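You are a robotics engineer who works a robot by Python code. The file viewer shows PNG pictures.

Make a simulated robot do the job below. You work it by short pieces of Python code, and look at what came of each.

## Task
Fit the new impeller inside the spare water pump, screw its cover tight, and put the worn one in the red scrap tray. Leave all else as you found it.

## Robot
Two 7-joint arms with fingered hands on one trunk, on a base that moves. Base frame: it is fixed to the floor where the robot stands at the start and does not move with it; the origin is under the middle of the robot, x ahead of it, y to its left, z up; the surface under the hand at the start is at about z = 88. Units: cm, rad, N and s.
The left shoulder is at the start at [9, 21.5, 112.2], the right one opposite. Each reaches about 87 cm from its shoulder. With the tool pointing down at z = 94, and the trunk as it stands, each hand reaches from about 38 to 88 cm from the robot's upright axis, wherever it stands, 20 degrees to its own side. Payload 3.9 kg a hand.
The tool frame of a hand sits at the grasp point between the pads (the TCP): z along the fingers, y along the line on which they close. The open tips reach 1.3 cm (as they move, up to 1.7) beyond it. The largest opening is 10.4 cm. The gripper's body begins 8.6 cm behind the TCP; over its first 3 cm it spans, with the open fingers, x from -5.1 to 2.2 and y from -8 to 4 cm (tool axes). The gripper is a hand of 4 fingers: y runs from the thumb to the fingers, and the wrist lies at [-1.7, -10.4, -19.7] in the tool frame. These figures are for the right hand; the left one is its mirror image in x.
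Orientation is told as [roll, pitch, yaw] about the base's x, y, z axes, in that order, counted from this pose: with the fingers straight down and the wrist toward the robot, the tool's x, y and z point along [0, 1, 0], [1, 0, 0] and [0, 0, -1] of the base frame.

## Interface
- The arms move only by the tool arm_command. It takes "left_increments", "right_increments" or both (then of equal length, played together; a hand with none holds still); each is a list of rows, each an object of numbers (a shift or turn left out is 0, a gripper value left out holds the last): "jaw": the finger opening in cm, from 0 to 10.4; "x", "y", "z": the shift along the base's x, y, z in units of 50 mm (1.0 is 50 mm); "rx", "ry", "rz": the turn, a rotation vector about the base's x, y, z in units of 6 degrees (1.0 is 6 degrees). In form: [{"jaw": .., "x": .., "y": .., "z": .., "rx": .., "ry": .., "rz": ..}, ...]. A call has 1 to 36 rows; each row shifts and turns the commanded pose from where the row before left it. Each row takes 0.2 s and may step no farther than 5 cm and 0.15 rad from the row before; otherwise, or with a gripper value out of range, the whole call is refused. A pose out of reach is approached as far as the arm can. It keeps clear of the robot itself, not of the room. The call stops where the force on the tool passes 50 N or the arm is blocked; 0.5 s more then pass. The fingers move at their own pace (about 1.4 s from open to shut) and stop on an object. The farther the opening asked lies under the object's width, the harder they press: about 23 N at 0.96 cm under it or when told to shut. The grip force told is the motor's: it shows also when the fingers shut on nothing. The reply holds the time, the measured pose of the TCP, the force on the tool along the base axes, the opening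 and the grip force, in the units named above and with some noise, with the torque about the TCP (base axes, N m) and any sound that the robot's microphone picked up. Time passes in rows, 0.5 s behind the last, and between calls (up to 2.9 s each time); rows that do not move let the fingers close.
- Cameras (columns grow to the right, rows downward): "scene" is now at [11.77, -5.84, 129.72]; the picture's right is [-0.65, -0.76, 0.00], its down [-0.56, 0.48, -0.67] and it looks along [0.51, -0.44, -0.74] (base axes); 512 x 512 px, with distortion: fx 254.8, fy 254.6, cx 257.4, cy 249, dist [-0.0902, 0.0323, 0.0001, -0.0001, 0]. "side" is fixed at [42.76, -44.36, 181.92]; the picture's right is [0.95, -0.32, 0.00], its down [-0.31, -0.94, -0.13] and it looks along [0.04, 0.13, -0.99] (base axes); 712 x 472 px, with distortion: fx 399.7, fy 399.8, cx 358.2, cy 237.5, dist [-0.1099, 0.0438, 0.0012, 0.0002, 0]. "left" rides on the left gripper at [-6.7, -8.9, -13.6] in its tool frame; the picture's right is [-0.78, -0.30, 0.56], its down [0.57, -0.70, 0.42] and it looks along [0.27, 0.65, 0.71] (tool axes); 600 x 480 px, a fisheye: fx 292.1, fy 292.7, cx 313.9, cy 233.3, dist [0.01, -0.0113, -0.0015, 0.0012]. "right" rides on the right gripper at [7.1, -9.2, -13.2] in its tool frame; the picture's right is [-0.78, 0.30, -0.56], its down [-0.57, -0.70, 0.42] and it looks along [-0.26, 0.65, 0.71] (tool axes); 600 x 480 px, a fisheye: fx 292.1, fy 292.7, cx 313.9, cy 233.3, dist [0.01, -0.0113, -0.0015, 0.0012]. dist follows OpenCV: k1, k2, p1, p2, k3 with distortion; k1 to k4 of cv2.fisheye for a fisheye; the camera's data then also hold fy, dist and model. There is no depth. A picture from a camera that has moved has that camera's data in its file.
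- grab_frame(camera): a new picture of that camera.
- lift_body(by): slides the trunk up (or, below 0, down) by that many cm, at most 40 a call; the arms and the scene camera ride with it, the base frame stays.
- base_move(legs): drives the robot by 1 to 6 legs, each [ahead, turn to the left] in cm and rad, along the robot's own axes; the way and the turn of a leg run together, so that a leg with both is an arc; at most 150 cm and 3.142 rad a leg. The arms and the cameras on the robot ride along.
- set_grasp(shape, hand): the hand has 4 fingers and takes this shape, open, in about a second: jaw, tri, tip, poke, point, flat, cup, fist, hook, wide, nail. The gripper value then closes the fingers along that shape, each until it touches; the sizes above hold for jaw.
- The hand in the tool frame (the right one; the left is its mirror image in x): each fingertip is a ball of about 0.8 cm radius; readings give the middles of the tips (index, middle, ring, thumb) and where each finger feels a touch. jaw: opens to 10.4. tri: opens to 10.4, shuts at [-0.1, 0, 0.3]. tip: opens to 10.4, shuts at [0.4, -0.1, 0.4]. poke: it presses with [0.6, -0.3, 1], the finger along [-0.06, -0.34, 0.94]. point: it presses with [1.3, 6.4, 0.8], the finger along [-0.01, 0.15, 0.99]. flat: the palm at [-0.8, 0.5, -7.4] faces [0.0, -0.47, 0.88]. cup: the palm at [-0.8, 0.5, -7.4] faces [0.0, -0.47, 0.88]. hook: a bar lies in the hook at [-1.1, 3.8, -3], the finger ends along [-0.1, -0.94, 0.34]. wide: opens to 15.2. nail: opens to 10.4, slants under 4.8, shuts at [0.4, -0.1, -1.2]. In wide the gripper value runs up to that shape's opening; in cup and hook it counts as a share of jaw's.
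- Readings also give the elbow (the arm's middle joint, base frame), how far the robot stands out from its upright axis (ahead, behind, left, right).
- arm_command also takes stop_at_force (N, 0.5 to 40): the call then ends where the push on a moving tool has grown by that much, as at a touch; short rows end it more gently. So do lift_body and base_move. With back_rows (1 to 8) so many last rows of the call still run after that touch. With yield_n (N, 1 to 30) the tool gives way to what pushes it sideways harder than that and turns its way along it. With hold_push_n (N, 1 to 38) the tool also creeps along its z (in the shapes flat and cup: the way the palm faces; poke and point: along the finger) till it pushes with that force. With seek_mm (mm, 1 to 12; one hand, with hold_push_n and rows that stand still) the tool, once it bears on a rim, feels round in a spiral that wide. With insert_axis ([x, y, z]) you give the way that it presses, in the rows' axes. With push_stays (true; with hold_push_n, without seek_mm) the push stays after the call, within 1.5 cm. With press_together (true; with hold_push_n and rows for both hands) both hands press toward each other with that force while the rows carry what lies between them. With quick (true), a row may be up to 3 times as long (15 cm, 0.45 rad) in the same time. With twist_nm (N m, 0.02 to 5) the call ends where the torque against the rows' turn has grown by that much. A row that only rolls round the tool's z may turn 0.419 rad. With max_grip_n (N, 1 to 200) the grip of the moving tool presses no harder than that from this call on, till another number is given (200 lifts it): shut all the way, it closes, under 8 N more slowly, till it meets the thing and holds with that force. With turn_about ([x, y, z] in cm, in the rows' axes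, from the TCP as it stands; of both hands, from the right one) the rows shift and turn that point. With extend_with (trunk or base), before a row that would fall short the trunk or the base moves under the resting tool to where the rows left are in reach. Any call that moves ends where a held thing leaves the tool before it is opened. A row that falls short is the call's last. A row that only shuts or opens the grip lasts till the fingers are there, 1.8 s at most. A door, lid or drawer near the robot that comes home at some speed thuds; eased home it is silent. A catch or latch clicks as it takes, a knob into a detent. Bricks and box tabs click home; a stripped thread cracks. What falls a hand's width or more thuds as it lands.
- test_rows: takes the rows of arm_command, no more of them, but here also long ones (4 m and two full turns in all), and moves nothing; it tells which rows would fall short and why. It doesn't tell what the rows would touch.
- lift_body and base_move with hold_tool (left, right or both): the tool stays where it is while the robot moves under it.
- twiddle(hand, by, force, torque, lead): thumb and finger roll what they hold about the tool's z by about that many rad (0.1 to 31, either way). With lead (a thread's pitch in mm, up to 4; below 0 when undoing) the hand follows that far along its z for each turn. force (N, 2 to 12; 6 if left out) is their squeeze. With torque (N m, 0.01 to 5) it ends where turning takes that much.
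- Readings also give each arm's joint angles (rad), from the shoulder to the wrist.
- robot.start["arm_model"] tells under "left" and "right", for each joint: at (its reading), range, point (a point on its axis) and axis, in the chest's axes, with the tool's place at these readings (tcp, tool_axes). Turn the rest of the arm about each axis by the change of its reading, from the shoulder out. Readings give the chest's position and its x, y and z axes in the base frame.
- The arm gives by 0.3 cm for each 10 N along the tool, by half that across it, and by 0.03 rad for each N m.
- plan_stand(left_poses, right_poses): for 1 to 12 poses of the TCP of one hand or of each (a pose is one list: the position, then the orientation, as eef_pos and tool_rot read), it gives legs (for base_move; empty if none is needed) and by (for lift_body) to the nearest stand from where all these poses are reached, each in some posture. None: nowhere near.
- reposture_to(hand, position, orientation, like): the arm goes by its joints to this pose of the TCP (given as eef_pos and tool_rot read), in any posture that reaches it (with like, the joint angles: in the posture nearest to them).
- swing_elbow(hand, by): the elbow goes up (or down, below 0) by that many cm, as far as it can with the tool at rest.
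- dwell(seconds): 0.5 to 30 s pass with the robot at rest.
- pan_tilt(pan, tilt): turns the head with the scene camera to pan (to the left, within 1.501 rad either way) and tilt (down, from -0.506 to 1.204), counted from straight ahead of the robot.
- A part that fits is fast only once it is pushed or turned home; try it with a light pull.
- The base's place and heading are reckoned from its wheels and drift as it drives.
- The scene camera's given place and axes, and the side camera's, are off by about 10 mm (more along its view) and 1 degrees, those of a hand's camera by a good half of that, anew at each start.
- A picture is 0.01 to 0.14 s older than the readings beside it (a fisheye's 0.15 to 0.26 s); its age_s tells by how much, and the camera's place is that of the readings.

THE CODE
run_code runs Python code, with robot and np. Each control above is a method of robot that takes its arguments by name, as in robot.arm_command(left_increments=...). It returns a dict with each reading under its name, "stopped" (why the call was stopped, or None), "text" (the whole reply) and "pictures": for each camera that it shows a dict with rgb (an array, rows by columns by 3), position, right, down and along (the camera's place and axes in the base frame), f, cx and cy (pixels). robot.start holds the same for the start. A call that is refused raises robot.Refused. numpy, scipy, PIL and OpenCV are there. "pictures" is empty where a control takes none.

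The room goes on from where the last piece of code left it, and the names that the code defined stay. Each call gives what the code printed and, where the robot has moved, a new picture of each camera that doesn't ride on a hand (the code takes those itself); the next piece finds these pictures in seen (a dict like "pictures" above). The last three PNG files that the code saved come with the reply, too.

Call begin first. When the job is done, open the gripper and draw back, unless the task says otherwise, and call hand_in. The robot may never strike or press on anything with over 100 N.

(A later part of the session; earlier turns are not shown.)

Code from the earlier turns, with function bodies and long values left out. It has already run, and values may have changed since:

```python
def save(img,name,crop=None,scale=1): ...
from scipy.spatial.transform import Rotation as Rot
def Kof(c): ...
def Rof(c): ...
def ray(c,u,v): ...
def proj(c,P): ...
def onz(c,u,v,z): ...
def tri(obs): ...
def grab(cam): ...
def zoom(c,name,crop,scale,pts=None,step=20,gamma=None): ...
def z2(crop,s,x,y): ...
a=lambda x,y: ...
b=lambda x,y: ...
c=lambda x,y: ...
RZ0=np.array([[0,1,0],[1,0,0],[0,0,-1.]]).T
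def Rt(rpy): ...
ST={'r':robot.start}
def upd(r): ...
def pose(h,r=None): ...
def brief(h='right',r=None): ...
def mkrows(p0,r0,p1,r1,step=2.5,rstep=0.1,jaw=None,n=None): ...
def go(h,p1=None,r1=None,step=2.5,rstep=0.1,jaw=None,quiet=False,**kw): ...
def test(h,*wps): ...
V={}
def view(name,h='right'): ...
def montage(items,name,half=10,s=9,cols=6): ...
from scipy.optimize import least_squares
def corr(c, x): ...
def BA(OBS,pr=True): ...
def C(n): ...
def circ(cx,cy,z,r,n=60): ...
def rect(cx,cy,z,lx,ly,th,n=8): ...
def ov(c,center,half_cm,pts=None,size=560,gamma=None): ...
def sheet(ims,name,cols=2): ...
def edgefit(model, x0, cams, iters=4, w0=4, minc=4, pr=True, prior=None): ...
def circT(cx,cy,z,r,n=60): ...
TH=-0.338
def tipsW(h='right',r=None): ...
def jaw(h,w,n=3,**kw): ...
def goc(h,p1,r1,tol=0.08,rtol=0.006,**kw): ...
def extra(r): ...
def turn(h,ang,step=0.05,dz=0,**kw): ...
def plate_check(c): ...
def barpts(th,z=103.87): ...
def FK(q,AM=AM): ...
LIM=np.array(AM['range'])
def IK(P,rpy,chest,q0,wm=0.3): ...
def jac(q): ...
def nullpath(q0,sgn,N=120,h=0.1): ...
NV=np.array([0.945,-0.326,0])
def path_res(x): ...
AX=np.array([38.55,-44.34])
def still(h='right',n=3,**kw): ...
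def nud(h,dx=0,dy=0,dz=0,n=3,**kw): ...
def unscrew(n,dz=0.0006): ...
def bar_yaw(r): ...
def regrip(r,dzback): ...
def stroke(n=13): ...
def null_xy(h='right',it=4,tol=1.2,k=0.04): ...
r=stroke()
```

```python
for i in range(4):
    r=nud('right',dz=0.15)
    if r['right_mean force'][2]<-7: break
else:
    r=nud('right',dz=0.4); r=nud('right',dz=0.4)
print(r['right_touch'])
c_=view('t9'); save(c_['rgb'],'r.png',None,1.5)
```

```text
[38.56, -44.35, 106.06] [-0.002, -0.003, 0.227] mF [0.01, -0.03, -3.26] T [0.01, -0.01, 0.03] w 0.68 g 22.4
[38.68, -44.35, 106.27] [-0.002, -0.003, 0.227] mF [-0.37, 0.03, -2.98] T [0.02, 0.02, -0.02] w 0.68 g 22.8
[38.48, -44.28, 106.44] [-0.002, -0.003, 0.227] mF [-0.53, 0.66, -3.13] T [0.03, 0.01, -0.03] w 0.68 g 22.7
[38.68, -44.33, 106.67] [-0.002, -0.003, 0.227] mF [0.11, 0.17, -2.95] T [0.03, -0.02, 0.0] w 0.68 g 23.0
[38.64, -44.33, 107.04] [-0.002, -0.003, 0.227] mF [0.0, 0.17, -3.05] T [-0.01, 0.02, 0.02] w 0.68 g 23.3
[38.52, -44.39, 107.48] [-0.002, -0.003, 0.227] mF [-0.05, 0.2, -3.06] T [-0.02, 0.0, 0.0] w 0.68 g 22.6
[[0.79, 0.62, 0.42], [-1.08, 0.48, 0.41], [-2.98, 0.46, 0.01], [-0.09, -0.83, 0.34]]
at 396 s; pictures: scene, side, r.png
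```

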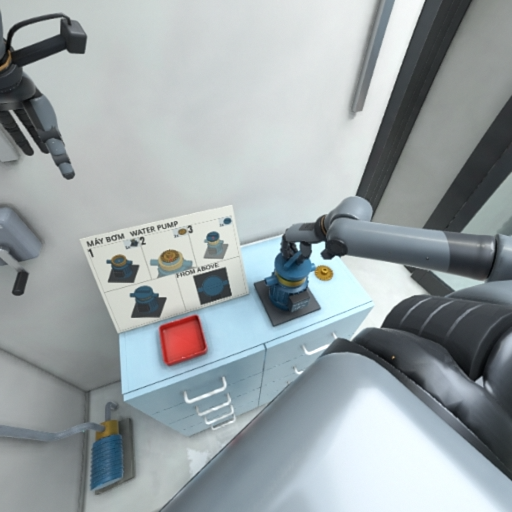

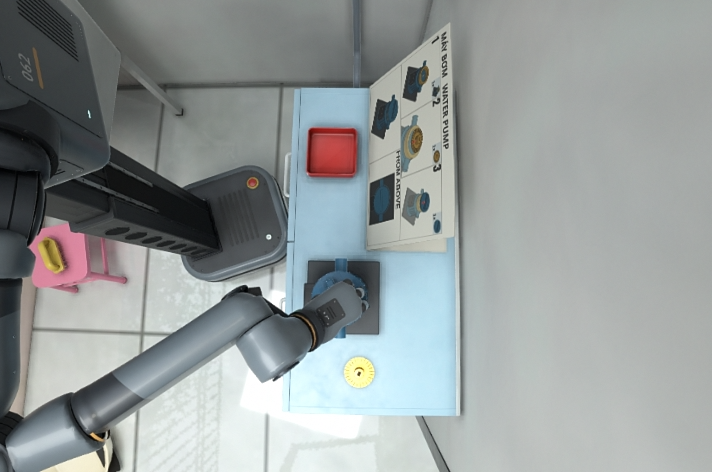

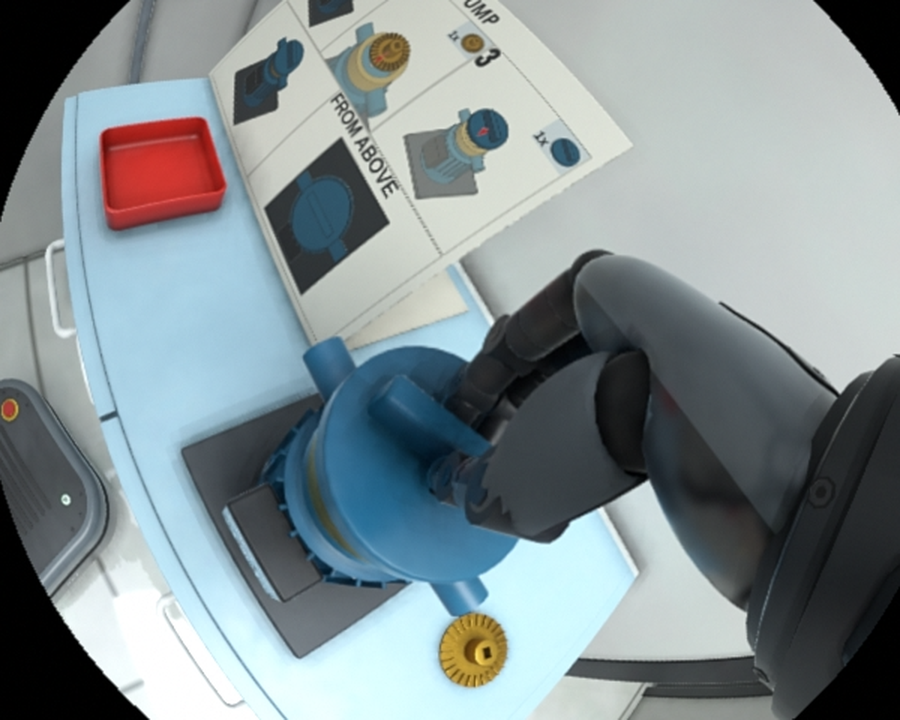

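```python
go('right',[*AX,113],None,step=1.0)
CP=np.array([41.9,-25.6])
test('right',([*CP,113],[0,0,0.2]),([*CP,90],[0,0,0.2]))
go('right',[*CP,113],[0,0,0.2],step=2.0)
print(ST['r']['right_joint angles'],ST['r']['right_elbow'],ST['r']['right_touch'])
c_=view('t10'); save(c_['rgb'],'r.png',None,1.5)
zoom(grab('side'),'b.png',(280,240,420,410),6)
```

```text
right pos [38.52, -44.33, 112.97] rot [-0.002, -0.003, 0.227] F [0.7, -0.1, -3.9] T [0.01, -0.02, 0.0] w 0.68 g 22.5 stop None
every row is in reach
right fingertips at the last pose, as now bent (base frame): [[42.9, -24.5, 89.6], [43.2, -26.4, 89.6], [43.4, -28.2, 90.0], [40.6, -25.8, 89.8]]
right pos [42.03, -25.55, 113.18] rot [-0.002, -0.004, 0.2] F [-0.6, 0.2, -2.8] T [0.04, -0.05, -0.03] w 0.68 g 22.9 stop None
[-0.62, 1.948, 0.03, 2.515, 0.447, -0.606, 1.403] [9.75, -49.49, 150.18] [[0.84, 0.57, 0.37], [-1.06, 0.47, 0.48], [-2.98, 0.47, 0.02], [-0.08, -0.83, 0.27]]
at 401 s; pictures: scene, side, r.png, b.png
```

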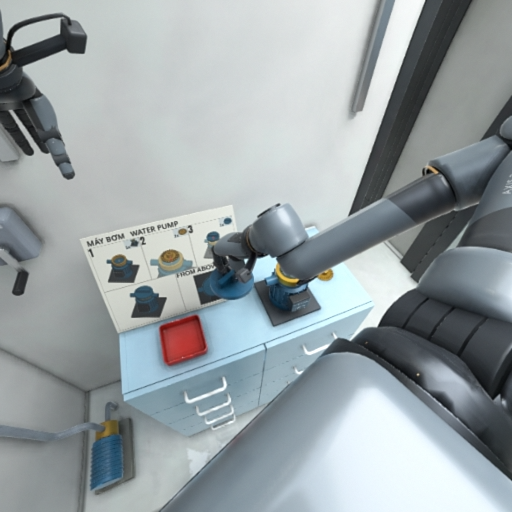

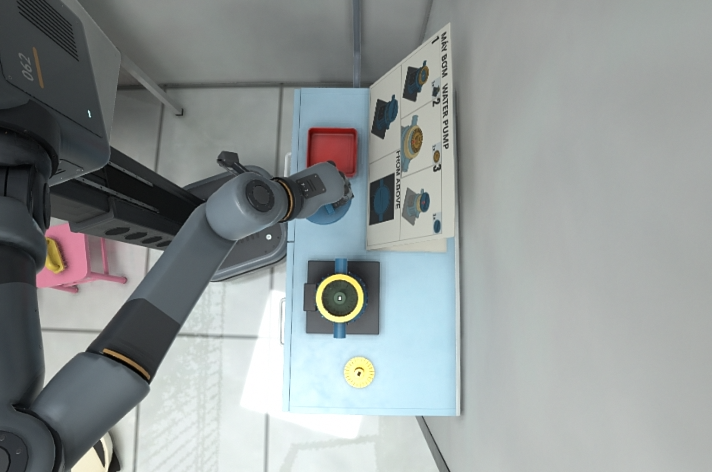

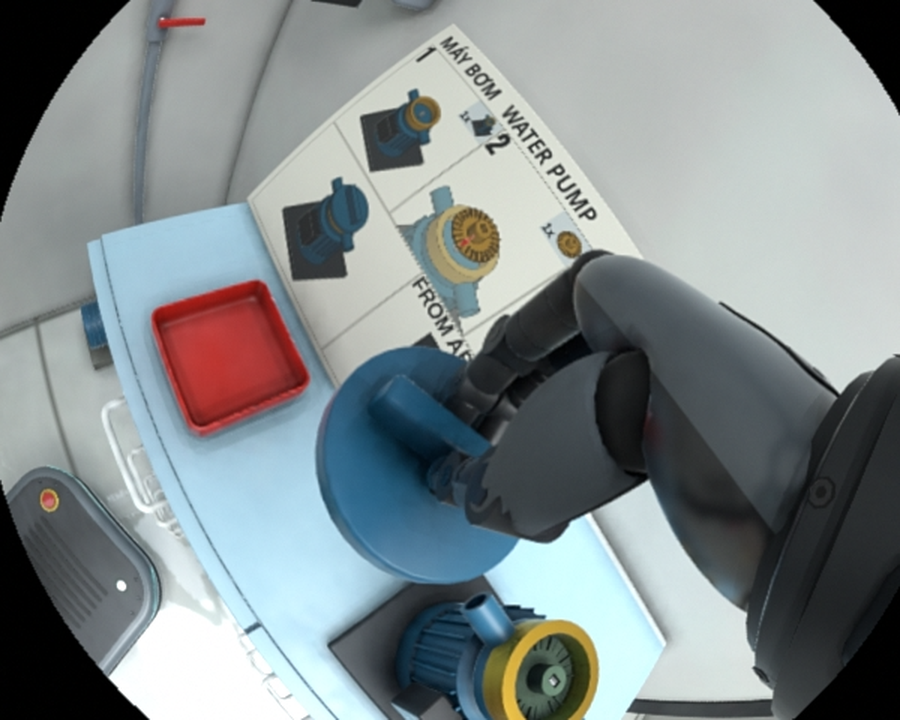

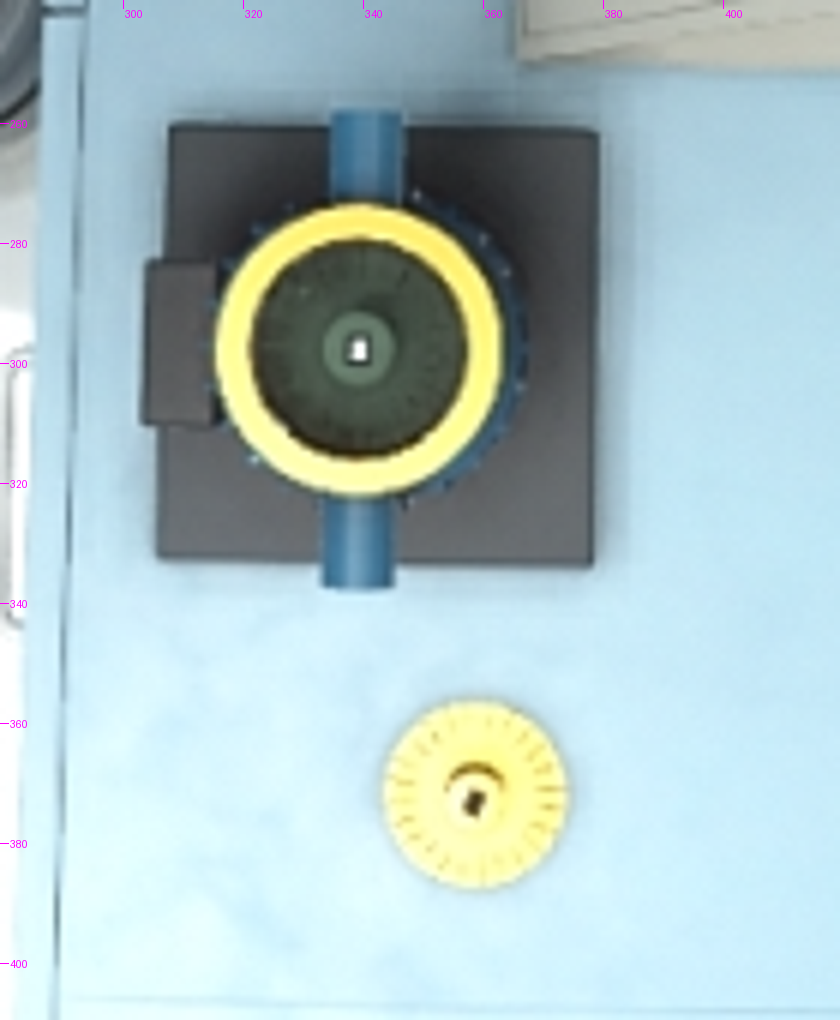

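```python
go('right',[*CP,104],[0,0,0.2],step=1.5); print(ST['r']['right_joint angles'],ST['r']['right_elbow'])
r=upd(robot.swing_elbow(hand='right',by=-18)); brief(); print(r['right_joint angles'],r['right_elbow']); extra(r)
go('right',[*CP,93.5],[0,0,0.2],step=1.5); print(ST['r']['right_joint angles'],ST['r']['right_elbow'])
r=go('right',[*CP,89.5],[0,0,0.2],step=0.15,stop_at_force=3); print(r['right_touch'])
c_=view('t11'); save(c_['rgb'],'r.png',None,1.5); print(ST['r']['right_mean force'])
```

```text
right pos [41.88, -25.52, 103.87] rot [0.004, 0.004, 0.199] F [-0.1, 0.1, -2.8] T [0.0, 0.04, 0.0] w 0.66 g 22.9 stop None
[-1.185, 2.429, 0.267, 2.168, -0.375, -0.466, 2.452] [20.84, -44.0, 152.97]
right pos [41.9, -25.52, 103.87] rot [0.004, 0.004, 0.199] F [-1.0, -0.1, -3.3] T [-0.03, -0.01, 0.0] w 0.66 g 22.7 stop None
[-1.185, 2.429, 0.267, 2.168, -0.374, -0.466, 2.45] [20.84, -44.0, 152.97]
   >> right hand out of reach, approached as far as the arm can: row 1
right pos [41.85, -25.6, 102.46] rot [0.004, 0.004, 0.199] F [-0.9, 0.2, -3.4] T [0.03, -0.02, 0.0] w 0.67 g 23.2 stop None
[-1.185, 2.55, 0.223, 2.114, -0.496, -0.485, 2.672] [23.7, -41.82, 153.01]
right pos [41.6, -25.87, 102.35] rot [0.004, 0.004, 0.199] F [-0.8, -0.7, -3.2] T [0.02, -0.02, 0.0] w 0.67 g 23.0 stop None
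[[0.78, 0.67, 0.37], [-1.15, 0.53, 0.29], [-2.96, 0.43, -0.03], [0.0, -0.77, 0.38]]
[0.3, 0.05, -3.24]
at 408 s; pictures: scene, side, r.png
```

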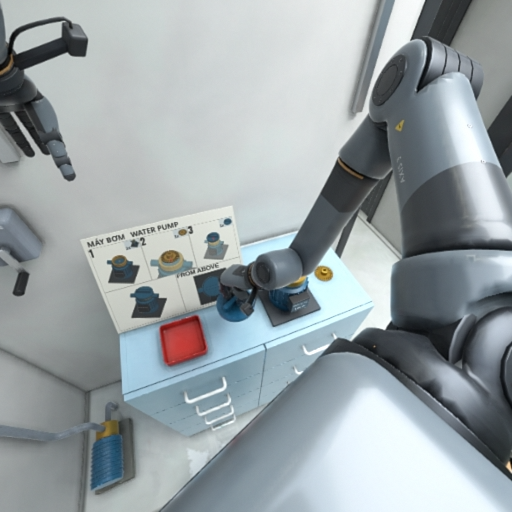

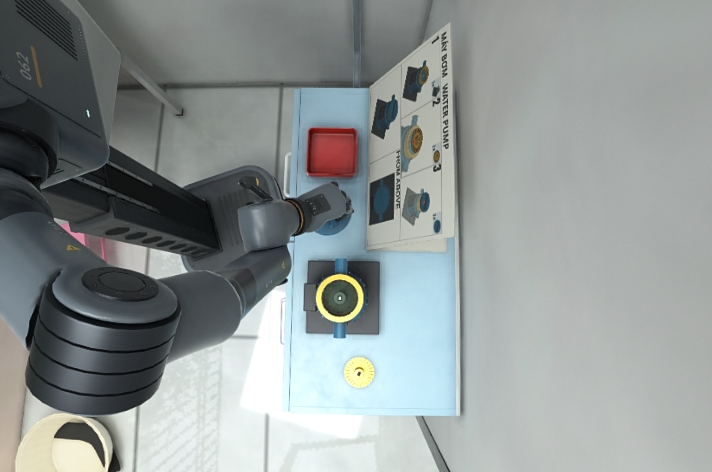

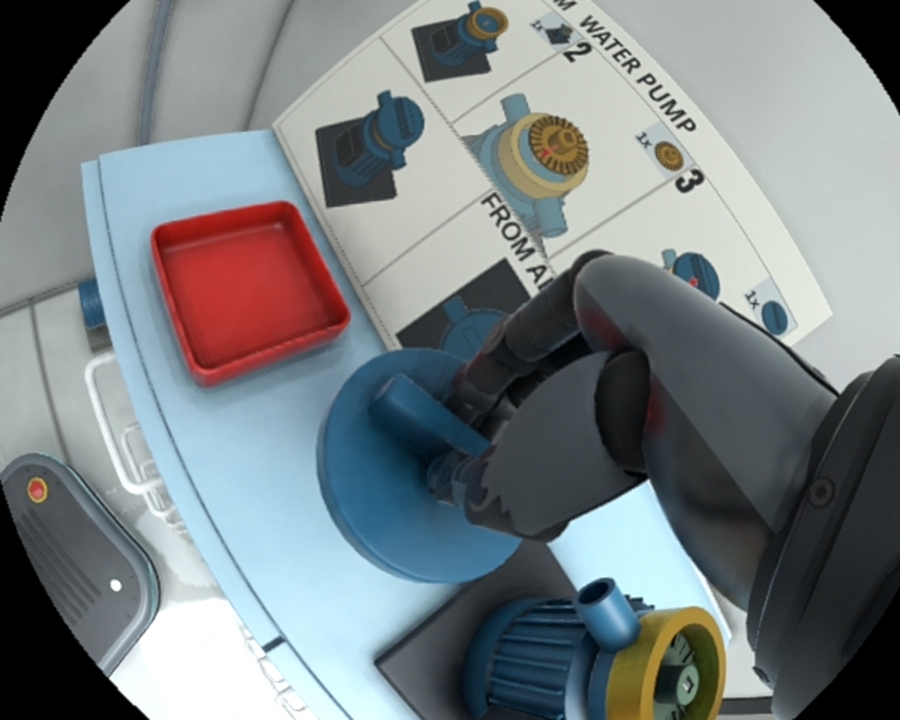

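```python
r=ST['r']; q0=np.array(r['right_joint angles']); ch=np.array(r['chest position']); print(q0,ch)
NP=nullpath(q0,1,N=70)
for i,q in enumerate(NP):
    if i%4==0: print(i,q,round(np.min(np.minimum(q-LIM[:,0],LIM[:,1]-q)),2),FK(q)[2][3]+ch)
```

```text
[-1.19  2.55  0.21  2.11 -0.52 -0.49  2.7 ] [  0.11  -0.14 141.36]
0 [-1.16  2.59  0.18  2.1  -0.55 -0.49  2.77] -0.03 [ 24.24 -40.96 153.76]
4 [-1.08  2.78  0.07  2.09 -0.67 -0.54  3.07] -0.22 [ 26.93 -36.46 155.46]
8 [-1.03  3.01 -0.02  2.08 -0.75 -0.62  3.36] -0.44 [ 29.35 -30.6  156.35]
12 [-1.01  3.26 -0.11  2.08 -0.78 -0.73  3.63] -0.7 [ 31.01 -23.69 155.88]
16 [-1.02  3.53 -0.21  2.08 -0.77 -0.85  3.88] -0.97 [ 31.46 -16.49 153.77]
20 [-1.06  3.8  -0.32  2.08 -0.72 -0.98  4.11] -1.24 [ 30.53  -9.88 150.09]
24 [-1.13  4.07 -0.46  2.09 -0.65 -1.1   4.33] -1.5 [ 28.33  -4.64 145.31]
28 [-1.27  4.29 -0.64  2.09 -0.57 -1.19  4.52] -1.72 [ 25.37  -1.27 140.28]
32 [-1.47  4.45 -0.88  2.1  -0.48 -1.25  4.68] -1.89 [ 22.47   0.3  136.07]
36 [-1.72  4.55 -1.14  2.1  -0.41 -1.29  4.8 ] -1.98 [ 20.11   0.77 133.01]
40 [-1.98  4.6  -1.41  2.1  -0.35 -1.32  4.9 ] -2.03 [ 18.2    0.74 130.75]
44 [-2.25  4.62 -1.69  2.11 -0.29 -1.33  4.97] -2.05 [ 16.53   0.44 128.91]
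48 [-2.52  4.61 -1.97  2.12 -0.23 -1.34  5.05] -2.05 [ 14.87  -0.08 127.21]
52 [-2.79  4.58 -2.24  2.14 -0.17 -1.35  5.14] -2.14 [ 13.02  -0.93 125.47]
56 [-3.05  4.51 -2.51  2.16 -0.11 -1.35  5.24] -2.24 [ 10.72  -2.36 123.48]
60 [-3.28  4.38 -2.76  2.19 -0.03 -1.34  5.39] -2.39 [  7.65  -4.95 121.18]
64 [-3.45  4.18 -2.96  2.22  0.06 -1.31  5.59] -2.59 [  3.92  -9.39 118.92]
68 [-3.55  3.93 -3.11  2.24  0.15 -1.26  5.82] -2.82 [  0.4  -15.66 117.6 ]
at 408 s; pictures: none, as the robot has not moved
```

```python
NP=nullpath(q0,-1,N=70)
for i,q in enumerate(NP):
    if i%3==0: print(i,q,round(np.min(np.minimum(q-LIM[:,0],LIM[:,1]-q)),2),FK(q)[2][3]+ch)
print(LIM)
```

```text
0 [-1.21  2.51  0.25  2.11 -0.49 -0.48  2.62] -0.06 [ 22.9  -42.73 152.75]
3 [-1.32  2.41  0.37  2.12 -0.39 -0.48  2.42] -0.17 [ 20.98 -44.86 151.17]
6 [-1.46  2.32  0.52  2.13 -0.3  -0.48  2.24] -0.31 [ 19.25 -46.41 149.63]
9 [-1.63  2.26  0.69  2.14 -0.23 -0.49  2.09] -0.47 [ 17.76 -47.48 148.25]
12 [-1.81  2.23  0.88  2.14 -0.17 -0.5   1.96] -0.66 [ 16.51 -48.22 147.05]
15 [-2.01  2.2   1.08  2.14 -0.13 -0.51  1.86] -0.85 [ 15.43 -48.73 145.98]
18 [-2.21  2.19  1.28  2.14 -0.1  -0.53  1.77] -1.05 [ 14.45 -49.09 145.  ]
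21 [-2.41  2.19  1.48  2.15 -0.07 -0.54  1.68] -1.25 [ 13.5  -49.37 144.03]
24 [-2.61  2.2   1.68  2.16 -0.04 -0.55  1.59] -1.46 [ 12.52 -49.57 143.  ]
27 [-2.81  2.22  1.88  2.17 -0.01 -0.57  1.5 ] -1.65 [ 11.43 -49.69 141.85]
30 [-3.    2.26  2.08  2.18  0.02 -0.59  1.39] -1.84 [ 10.16 -49.69 140.47]
33 [-3.17  2.32  2.27  2.2   0.07 -0.62  1.26] -2.02 [  8.59 -49.5  138.72]
36 [-3.33  2.41  2.44  2.22  0.12 -0.66  1.11] -2.18 [  6.65 -48.92 136.46]
39 [-3.45  2.53  2.58  2.24  0.18 -0.72  0.93] -2.3 [  4.37 -47.71 133.65]
42 [-3.53  2.68  2.7   2.26  0.23 -0.78  0.73] -2.38 [  2.   -45.63 130.42]
45 [-3.59  2.86  2.79  2.27  0.26 -0.86  0.53] -2.43 [ -0.15 -42.57 127.06]
48 [-3.62  3.05  2.87  2.27  0.28 -0.94  0.34] -2.47 [ -1.81 -38.55 123.86]
51 [-3.63  3.25  2.94  2.27  0.28 -1.03  0.14] -2.48 [ -2.74 -33.72 121.1 ]
54 [-3.63  3.46  3.    2.27  0.25 -1.11 -0.05] -2.47 [ -2.8  -28.33 119.03]
57 [-3.61  3.67  3.07  2.26  0.22 -1.18 -0.23] -2.45 [ -1.95 -22.68 117.8 ]
60 [-3.57  3.87  3.15  2.25  0.16 -1.24 -0.41] -2.42 [ -0.23 -17.15 117.51]
63 [-3.5   4.07  3.25  2.23  0.1  -1.29 -0.59] -2.35 [  2.2  -12.1  118.14]
66 [-3.41  4.24  3.38  2.21  0.03 -1.33 -0.76] -2.26 [  5.02  -7.9  119.51]
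69 [-3.27  4.39  3.53  2.19 -0.03 -1.34 -0.9 ] -2.12 [  7.78  -4.82 121.27]
[[-1.15  2.97]
 [-0.4   2.57]
 [-2.57  2.57]
 [ 0.03  2.51]
 [-2.86  2.86]
 [-2.01  2.01]
 [-3.    3.  ]]
at 408 s; pictures: none, as the robot has not moved
```

```python
go('right',[41.5,-26,112],[0,0,0.2],step=1.5)
r=ST['r']; q0=np.array(r['right_joint angles']); ch=np.array(r['chest position']); print(q0,ch)
q1,e,m=IK(np.array([*CP,106.]),[0,0,0.2],ch,np.array([-0.2,0.3,0.2,2.2,0.6,-1.5,-0.2])); print(q1,e,m,FK(q1)[2][3]+ch)
def plan_path(q0,q1,ch,N=10,zmin=110,nmax=52,wtilt=20):
    def path_res(x):
        Q=np.vstack([q0,x.reshape(-1,7),q1]); out=list((np.diff(Q,axis=0)*2).ravel())+list((np.diff(Q,2,axis=0)*2).ravel())
        for q in Q[1:-1]:
            p_,R,pts=FK(q); p_=p_+ch
            out+=[0.5*max(0,p_@NV-nmax),0.5*max(0,zmin-p_[2]),0.3*max(0,p_[1]+20),0.3*max(0,-60-p_[1]),0.3*max(0,30-p_[0]),wtilt*R[0,2],wtilt*R[1,2]]
        return np.array(out)
    x0=np.array([q0+(q1-q0)*s for s in np.linspace(0,1,N+1)[1:-1]])
    lo=np.tile(LIM[:,0]+.1,N-1); hi=np.tile(LIM[:,1]-.1,N-1)
    s_=least_squares(path_res,np.clip(x0.ravel(),lo+1e-3,hi-1e-3),bounds=(lo,hi),max_nfev=40)
    Q=np.vstack([s_.x.reshape(-1,7),q1]); WP=[]
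    for q in Q:
        p_,R,pts=FK(q); rpy=Rot.from_matrix(R@RZ0.T).as_euler('xyz'); WP.append((p_+ch,rpy,q.copy()))
        print(q,'tcp',p_+ch,round((p_+ch)@NV),rpy,'elbow',pts[3]+ch)
    return WP
WP=plan_path(q0,q1,ch)
```

```text
right pos [41.66, -25.98, 112.01] rot [0.003, 0.005, 0.208] F [-0.6, 0.4, -3.1] T [-0.01, 0.0, -0.02] w 0.74 g 22.7 stop None
[-0.52  2.4  -0.21  2.39 -0.23 -0.32  2.34] [  0.13   0.05 141.18]
[-0.36  0.25 -0.12  2.39  0.24 -1.36 -0.  ] 0.001801993192597936 0.12073939141876888 [ -0.87 -28.91 113.98]
[-0.54  2.26 -0.24  2.4  -0.03 -0.43  2.11] tcp [ 41.83 -28.78 110.71] 49 [ 0.   -0.    0.08] elbow [ 13.8  -45.81 156.48]
[-0.53  2.09 -0.23  2.41  0.16 -0.55  1.88] tcp [ 42.14 -30.92 109.99] 50 [ 0.   -0.   -0.03] elbow [ 11.44 -48.24 153.12]
[-0.5   1.91 -0.21  2.41  0.31 -0.68  1.67] tcp [ 42.84 -32.42 109.9 ] 51 [ 0.   -0.   -0.11] elbow [  8.86 -50.1  148.98]
[-0.46  1.69 -0.19  2.41  0.41 -0.81  1.45] tcp [ 43.35 -33.1  109.93] 52 [-0.   -0.   -0.15] elbow [  6.3  -51.15 143.73]
[-0.42  1.46 -0.16  2.41  0.45 -0.95  1.22] tcp [ 43.68 -33.01 109.94] 52 [-0.   -0.   -0.15] elbow [  4.08 -50.93 137.63]
[-0.38  1.22 -0.14  2.41  0.45 -1.08  1.  ] tcp [ 43.92 -32.36 109.97] 52 [ 0.    0.   -0.12] elbow [  2.51 -49.19 131.26]
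[-0.33  0.98 -0.11  2.41  0.43 -1.2   0.77] tcp [ 44.19 -31.4  110.21] 52 [-0.   -0.   -0.08] elbow [  1.8  -46.   125.26]
[-0.3   0.74 -0.09  2.41  0.4  -1.31  0.54] tcp [ 44.25 -30.16 110.32] 52 [-0.   -0.   -0.01] elbow [  1.71 -41.54 120.1 ]
[-0.28  0.51 -0.08  2.41  0.34 -1.38  0.28] tcp [ 43.84 -28.45 109.67] 51 [-0.   -0.01  0.08] elbow [  1.47 -35.95 116.16]
[-0.36  0.25 -0.12  2.39  0.24 -1.36 -0.  ] tcp [ 41.9 -25.6 106. ] 48 [0.  0.  0.2] elbow [ -0.87 -28.91 113.98]
at 410 s; pictures: scene, side
```

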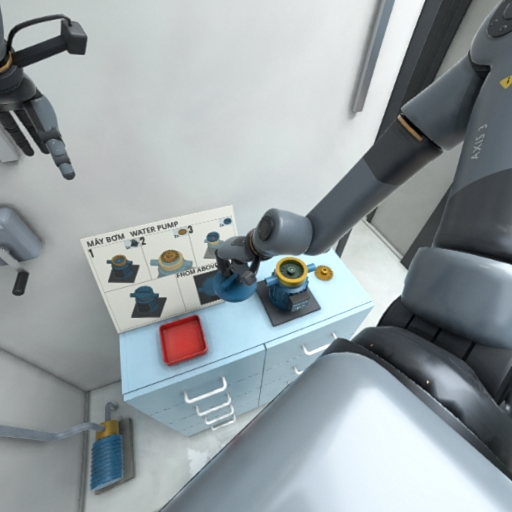

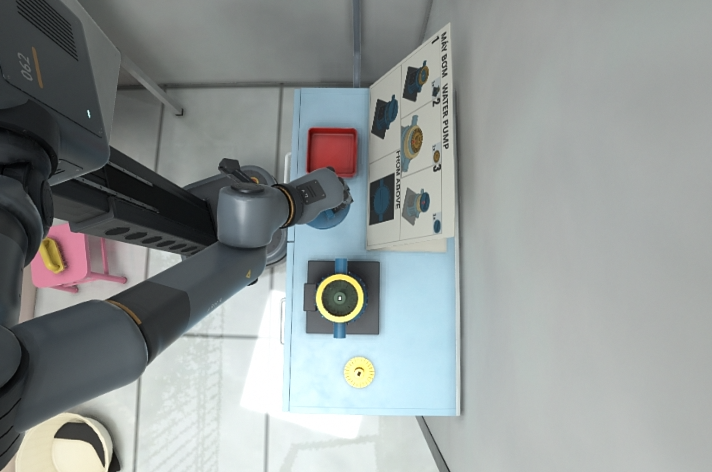

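```python
def run_path(WP):
    for P_,rpy,q in WP:
        r=upd(robot.reposture_to(hand='right',position=[float(v) for v in P_],orientation=[float(v) for v in rpy],like=[float(v) for v in q]))
        print(r['right_eef_pos'],r['right_joint angles'],r['right_width'],r['stopped']); extra(r)
        if r['stopped'] or np.abs(np.array(r['right_joint angles'])-q).max()>0.5: return False
    return True
ok=run_path(WP[:-1])
if ok:
    go('right',[*CP,108],[0,0,0.2],step=1.5)
    go('right',[*CP,93.5],[0,0,0.2],step=1.5); print(ST['r']['right_joint angles'],ST['r']['right_elbow'])
    if ST['r']['right_eef_pos'][2]<94:
        r=go('right',[*CP,89.5],[0,0,0.2],step=0.15,stop_at_force=3); print(r['right_touch'])
c_=view('t11'); save(c_['rgb'],'r.png',None,1.5); print(ST['r']['right_mean force'])
```

```text
[41.82, -28.73, 110.71] [-0.532, 2.21, -0.23, 2.412, 0.033, -0.452, 2.011] 0.69 None
[42.17, -30.98, 109.94] [-0.543, 2.15, -0.232, 2.402, 0.112, -0.522, 1.979] 0.69 None
[42.99, -32.54, 109.95] [-0.483, 1.876, -0.22, 2.416, 0.328, -0.695, 1.625] 0.69 None
[43.26, -33.13, 109.97] [-0.45, 1.656, -0.187, 2.416, 0.414, -0.84, 1.407] 0.69 None
[43.74, -32.97, 110.01] [-0.419, 1.44, -0.143, 2.419, 0.461, -0.972, 1.197] 0.69 None
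[43.96, -32.26, 110.1] [-0.368, 1.196, -0.14, 2.414, 0.443, -1.101, 0.983] 0.69 None
[44.25, -31.39, 110.15] [-0.326, 0.976, -0.115, 2.412, 0.429, -1.211, 0.771] 0.69 None
[44.35, -30.16, 110.38] [-0.29, 0.749, -0.091, 2.414, 0.4, -1.316, 0.539] 0.69 None
[43.89, -28.48, 109.74] [-0.276, 0.515, -0.082, 2.412, 0.339, -1.386, 0.293] 0.69 None
right pos [41.94, -25.57, 107.94] rot [0.002, 0.001, 0.196] F [0.2, -0.3, -2.9] T [-0.01, 0.0, -0.01] w 0.68 g 22.6 stop None
right pos [41.97, -25.58, 93.53] rot [0.001, 0.0, 0.203] F [-0.2, -0.3, -3.7] T [0.0, 0.0, 0.0] w 0.68 g 22.9 stop None
[-0.407, 0.442, -0.279, 2.084, 0.211, -0.92, 0.152] [-2.78, -33.42, 115.82]
right pos [41.99, -25.5, 90.79] rot [-0.001, -0.002, 0.203] F [-0.2, -0.3, -1.6] T [0.03, -0.04, 0.02] w 0.68 g 22.5 stop stopped in row 21 (right hand): the force on the tool changed by as much as was asked; the commanded pose now lies on the row's line, as far along as the tool got
[[0.75, 0.6, 0.37], [-1.09, 0.47, 0.46], [-3.05, 0.39, 0.04], [-0.03, -0.77, 0.22]]
[0.09, -0.3, -2.65]
at 428 s; pictures: scene, side, r.png
```

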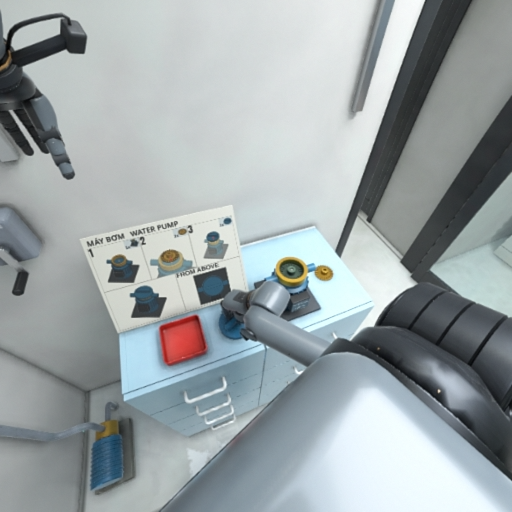

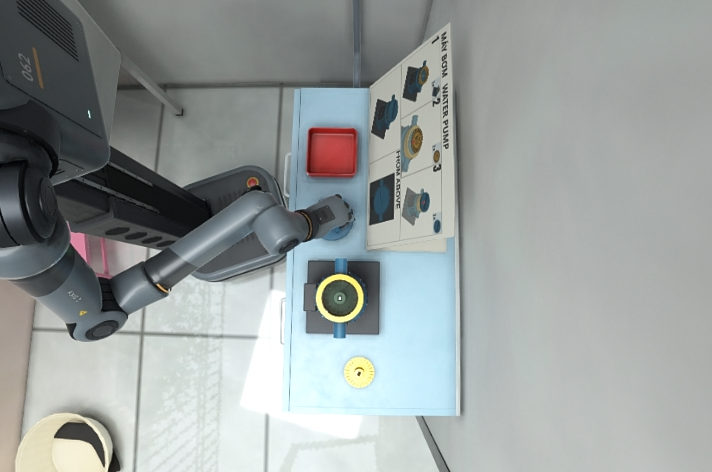

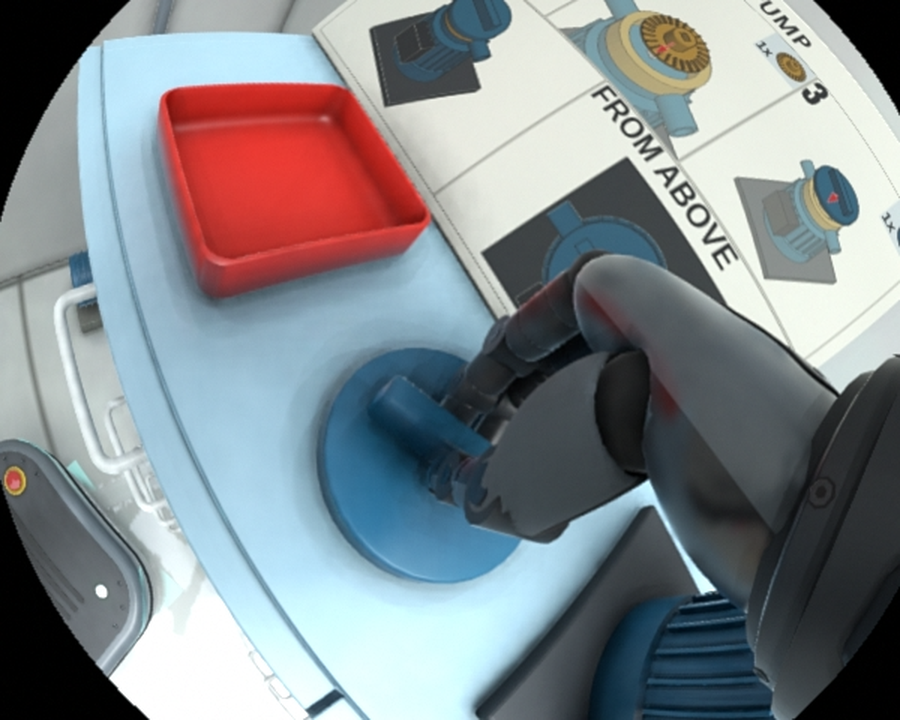

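```python
for i in range(3):
    r=nud('right',dz=-0.1)
    if r['right_mean force'][2]>-0.3: break
COVER_GRIP=(pose('right'),r['right_touch'])
jaw('right',4.0,n=4)
go('right',[*CP,98],[0,0,0.2],step=1.0)
view('c0')
go('right',[43,-27,110],[0,0,0.2],step=2.0); print(ST['r']['right_joint angles'],ST['r']['right_elbow'])
upd(robot.set_grasp(shape='tip',hand='right'))
go('right',[46.5,-47.5,110],[0,0,0.2],step=2.0); print(ST['r']['right_joint angles'],ST['r']['right_elbow'])
view('p1'); save(V['p1']['rgb'],'r.png',None,1.5)
sheet([ov(C('p1'),[*AX,102],6,None,size=900)],'a.png',1)
```

```text
[41.95, -25.46, 90.77] [-0.001, -0.002, 0.203] mF [-0.42, -0.29, -0.44] T [-0.05, -0.06, -0.01] w 0.68 g 22.9
[41.95, -25.46, 90.77] [-0.001, -0.002, 0.203] mF [-0.05, 0.61, -0.04] T [0.03, -0.05, 0.01] w 0.68 g 23.1
right pos [42.08, -25.58, 90.65] rot [-0.001, 0.0, 0.203] F [0.1, 0.2, -0.1] T [0.01, -0.01, -0.03] w 3.85 g 0.1 stop None
  tips [[0.93, 2.77, 0.41], [-1.19, 2.78, 0.48], [-3.19, 2.78, -0.05], [-0.04, -2.93, 0.36]] touch None
right pos [41.74, -25.51, 97.97] rot [0.001, 0.0, 0.203] F [-0.3, -0.5, 0.3] T [0.01, 0.02, 0.0] w 3.85 g 0.2 stop None
right pos [42.85, -26.97, 110.02] rot [0.0, -0.001, 0.194] F [-0.5, 0.3, -0.5] T [-0.03, -0.02, 0.0] w 3.86 g 0.1 stop None
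[-0.297, 0.567, -0.086, 2.45, 0.426, -1.367, 0.237] [1.15, -37.57, 116.93]
right pos [46.55, -47.53, 110.04] rot [0.004, -0.001, 0.194] F [-0.5, -0.8, -0.4] T [-0.02, -0.01, -0.01] w 9.44 g 0.0 stop None
[-0.209, 0.735, 0.37, 2.007, 0.962, -1.299, -0.204] [4.0, -42.43, 120.41]
at 441 s; pictures: scene, side, r.png, a.png
```

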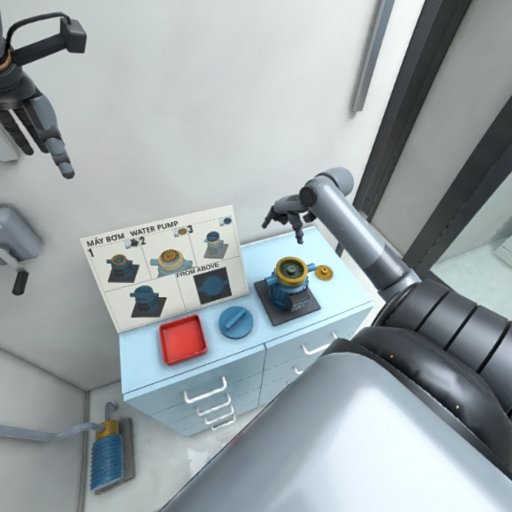

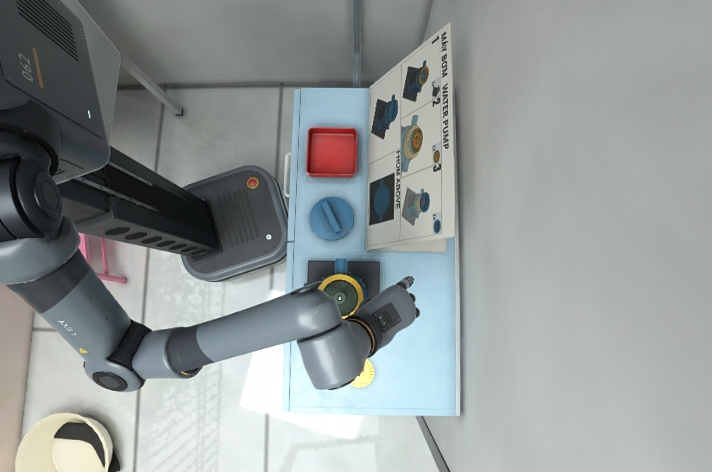

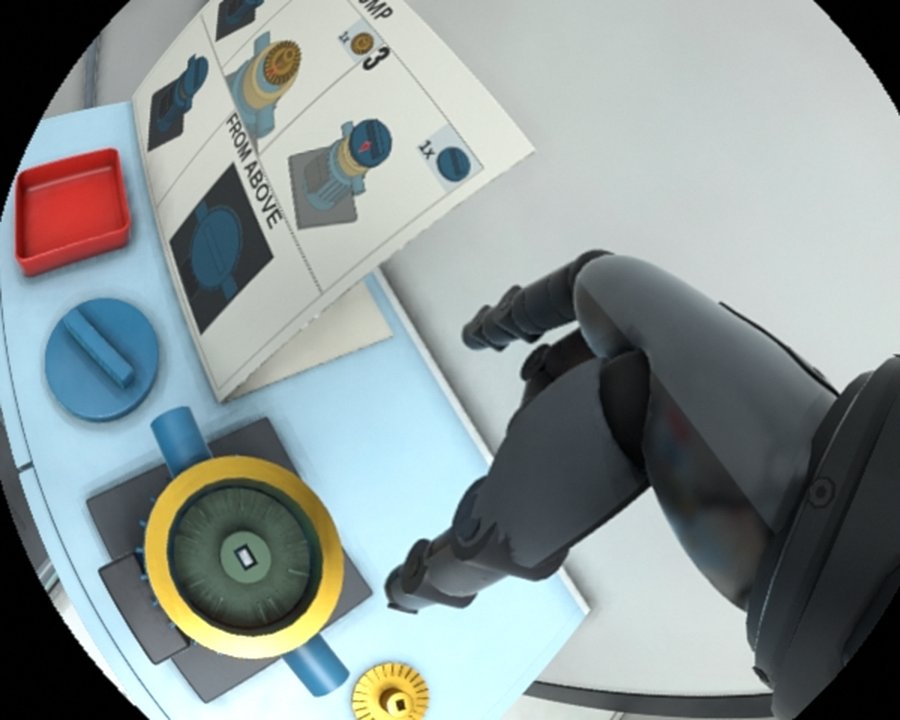

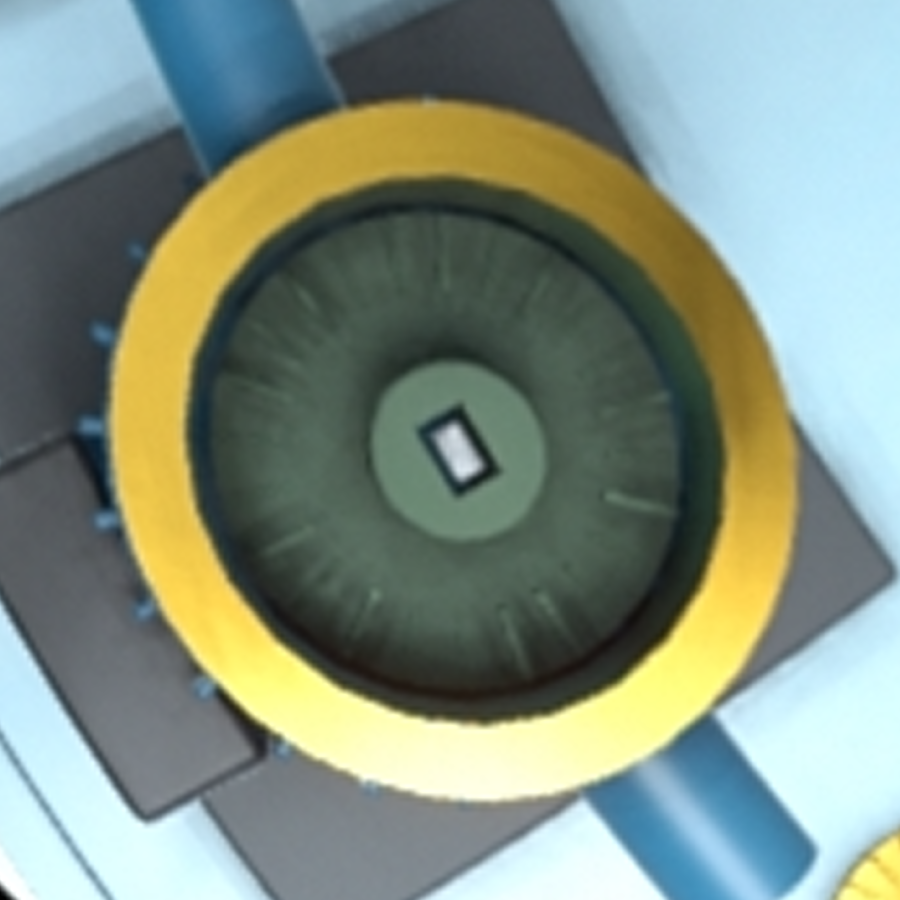

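```python
go('right',[*AX,109],[0,0,-0.338],jaw=6); view('p2')
go('right',[*AX,109],[0,0,-1.3]); view('p3'); print(ST['r']['right_joint angles'])
go('right',[40,-43,109],[0,0,0.9]); view('p4'); print(ST['r']['right_joint angles'])
PV=['p1','p2','p3','p4']
sheet([ov(C(n),[*AX,102],5.5,None) for n in PV],'a.png',2)
```

```text
right pos [38.46, -44.5, 109.07] rot [0.001, 0.001, -0.326] F [0.0, 0.5, -0.1] T [0.0, 0.01, -0.02] w 6.15 g 0.0 stop None
right pos [38.61, -44.44, 109.1] rot [-0.005, 0.001, -1.302] F [0.2, 0.3, 0.1] T [0.0, 0.03, 0.01] w 6.15 g 0.1 stop None
[-0.194, 0.243, 0.099, 2.206, -0.347, -1.791, 1.096]
right pos [39.83, -42.81, 108.86] rot [0.003, 0.002, 0.897] F [0.6, 0.9, 0.6] T [0.02, 0.0, -0.03] w 6.15 g 0.0 stop None
[-0.337, 0.824, 0.426, 2.047, 1.438, -1.449, -0.85]
at 454 s; pictures: scene, side, a.png
```

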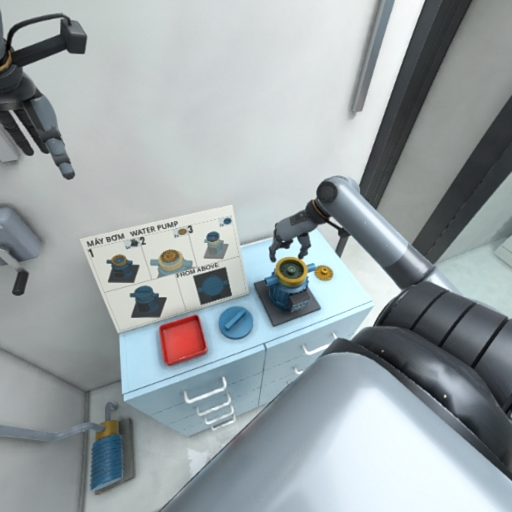

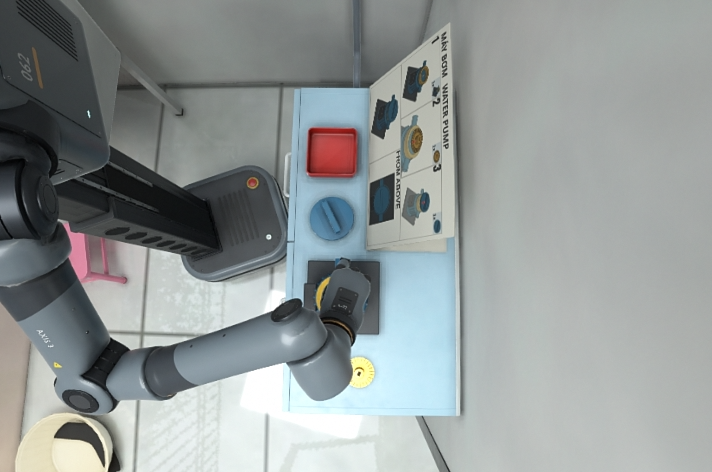

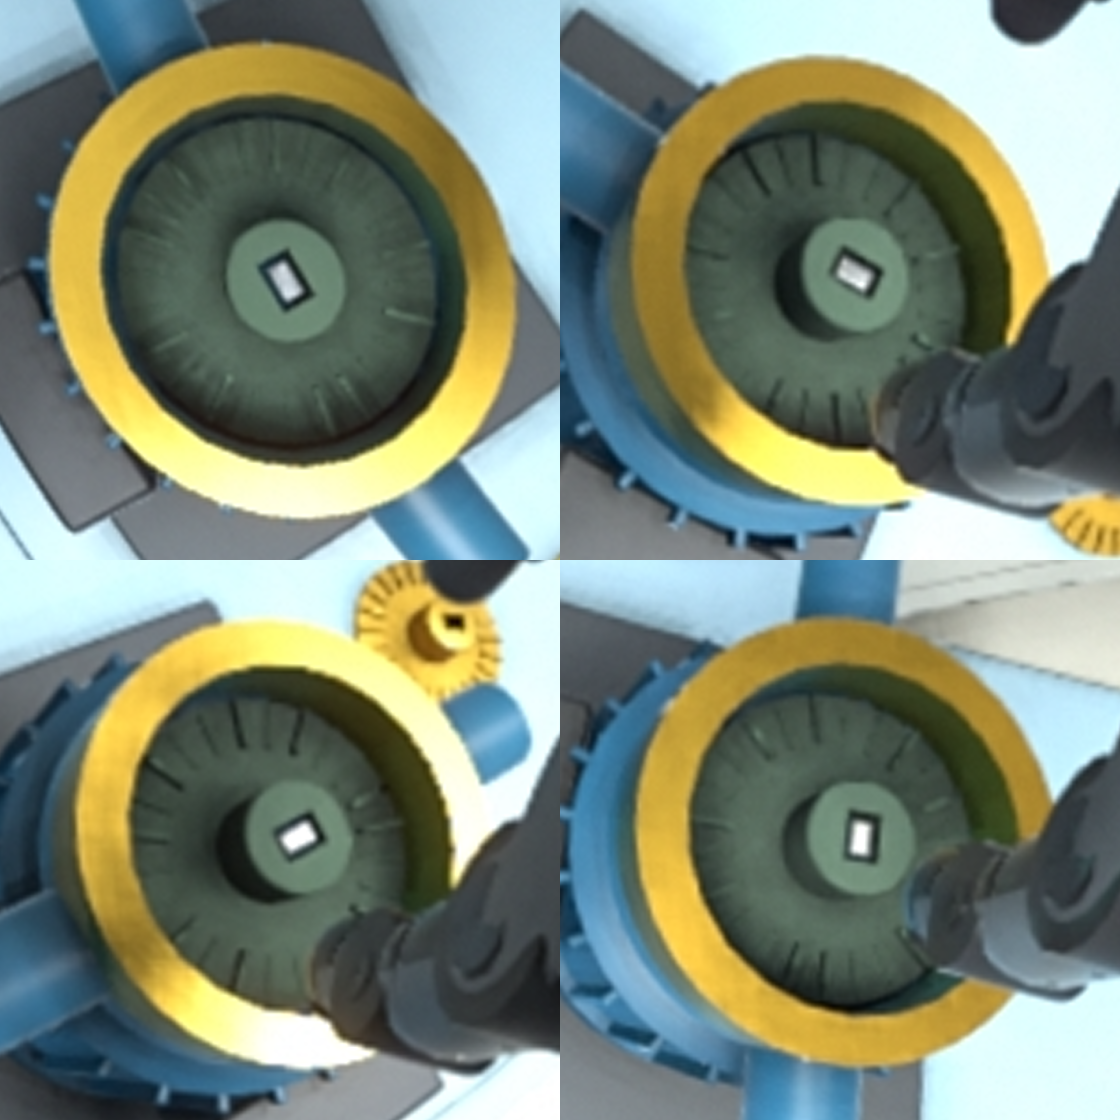

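```python
cams=[C(n) for n in PV]
xi=edgefit(lambda x,i:circT(*x),[*AX,103,3.7],cams,w0=5,iters=5)
xo=edgefit(lambda x,i:circT(*x),[*AX,xi[2],4.75],cams,w0=4,iters=5)
xh=edgefit(lambda x,i:circT(*x,n=40),[*AX,102.3,1.25],cams,w0=4,iters=5)
def rectT(cx,cy,z,lx,ly,th,n=5):
    P=[];T=[]
    R=np.array([[np.cos(th),-np.sin(th)],[np.sin(th),np.cos(th)]])
    for s in np.linspace(-.28,.28,n):
        for q,t in [((s*lx,-ly/2),(1,0)),((s*lx,ly/2),(1,0)),((-lx/2,s*ly),(0,1)),((lx/2,s*ly),(0,1))]:
            P.append([*(R@q+[cx,cy]),z]); T.append([*(R@t),0])
    return np.array(P),np.array(T)
xs=edgefit(lambda x,i:rectT(*x),[*xh[:2],xh[2]-0.1,0.45,0.75,TH],cams,w0=1.5,iters=4)
xd=edgefit(lambda x,i:circT(*x),[*AX,100.8,3.45],cams,w0=3,iters=4)
pts=np.vstack([circ(*xi),circ(*xo),circ(*xh,n=24),rect(*xs,n=1),circ(*xd),circ(xh[0],xh[1],xd[2],xh[3],n=24)])
sheet([ov(c,[*AX,102],5.5,pts) for c in cams],'a.png',2)
NV_=['v2','v4','v5','t3','t9','p3','w5']
cn=[C(n) for n in ['v4','v5','t3','t9','v2']]
nd=edgefit(lambda x,i:circT(*x),[36.69,-61.87,88.4,3.45],cn,w0=3,iters=4)
nh=edgefit(lambda x,i:circT(*x,n=40),[36.69,-61.87,89.95,1.25],cn,w0=2,iters=4)
nr=edgefit(lambda x,i:rectT(*x),[36.69,-61.87,89.95,0.75,1.05,-0.7],cn,w0=2.5,iters=4)
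pts=np.vstack([circ(*nd),circ(*nh,n=24),rect(*nr,n=1)])
sheet([ov(c,[36.69,-61.87,89],4.2,pts) for c in cn[:4]],'b.png',2)
```

```text
fit [38.565, -44.358, 102.936, 3.699] med 0.26 n 198
fit [38.541, -44.361, 102.92, 4.755] med 0.27 n 191
fit [38.544, -44.352, 102.835, 1.197] med 0.27 n 140
fit [38.54, -44.365, 102.744, 0.434, 0.709, -0.348] med 0.25 n 72
fit [38.561, -44.361, 101.251, 3.448] med 0.25 n 162
fit [36.697, -61.847, 88.338, 3.443] med 0.49 n 283
fit [36.713, -61.82, 90.116, 1.14] med 0.26 n 189
fit [36.691, -61.819, 90.225, 0.708, 0.984, -0.768] med 0.24 n 100
at 454 s; pictures: a.png, b.png
```

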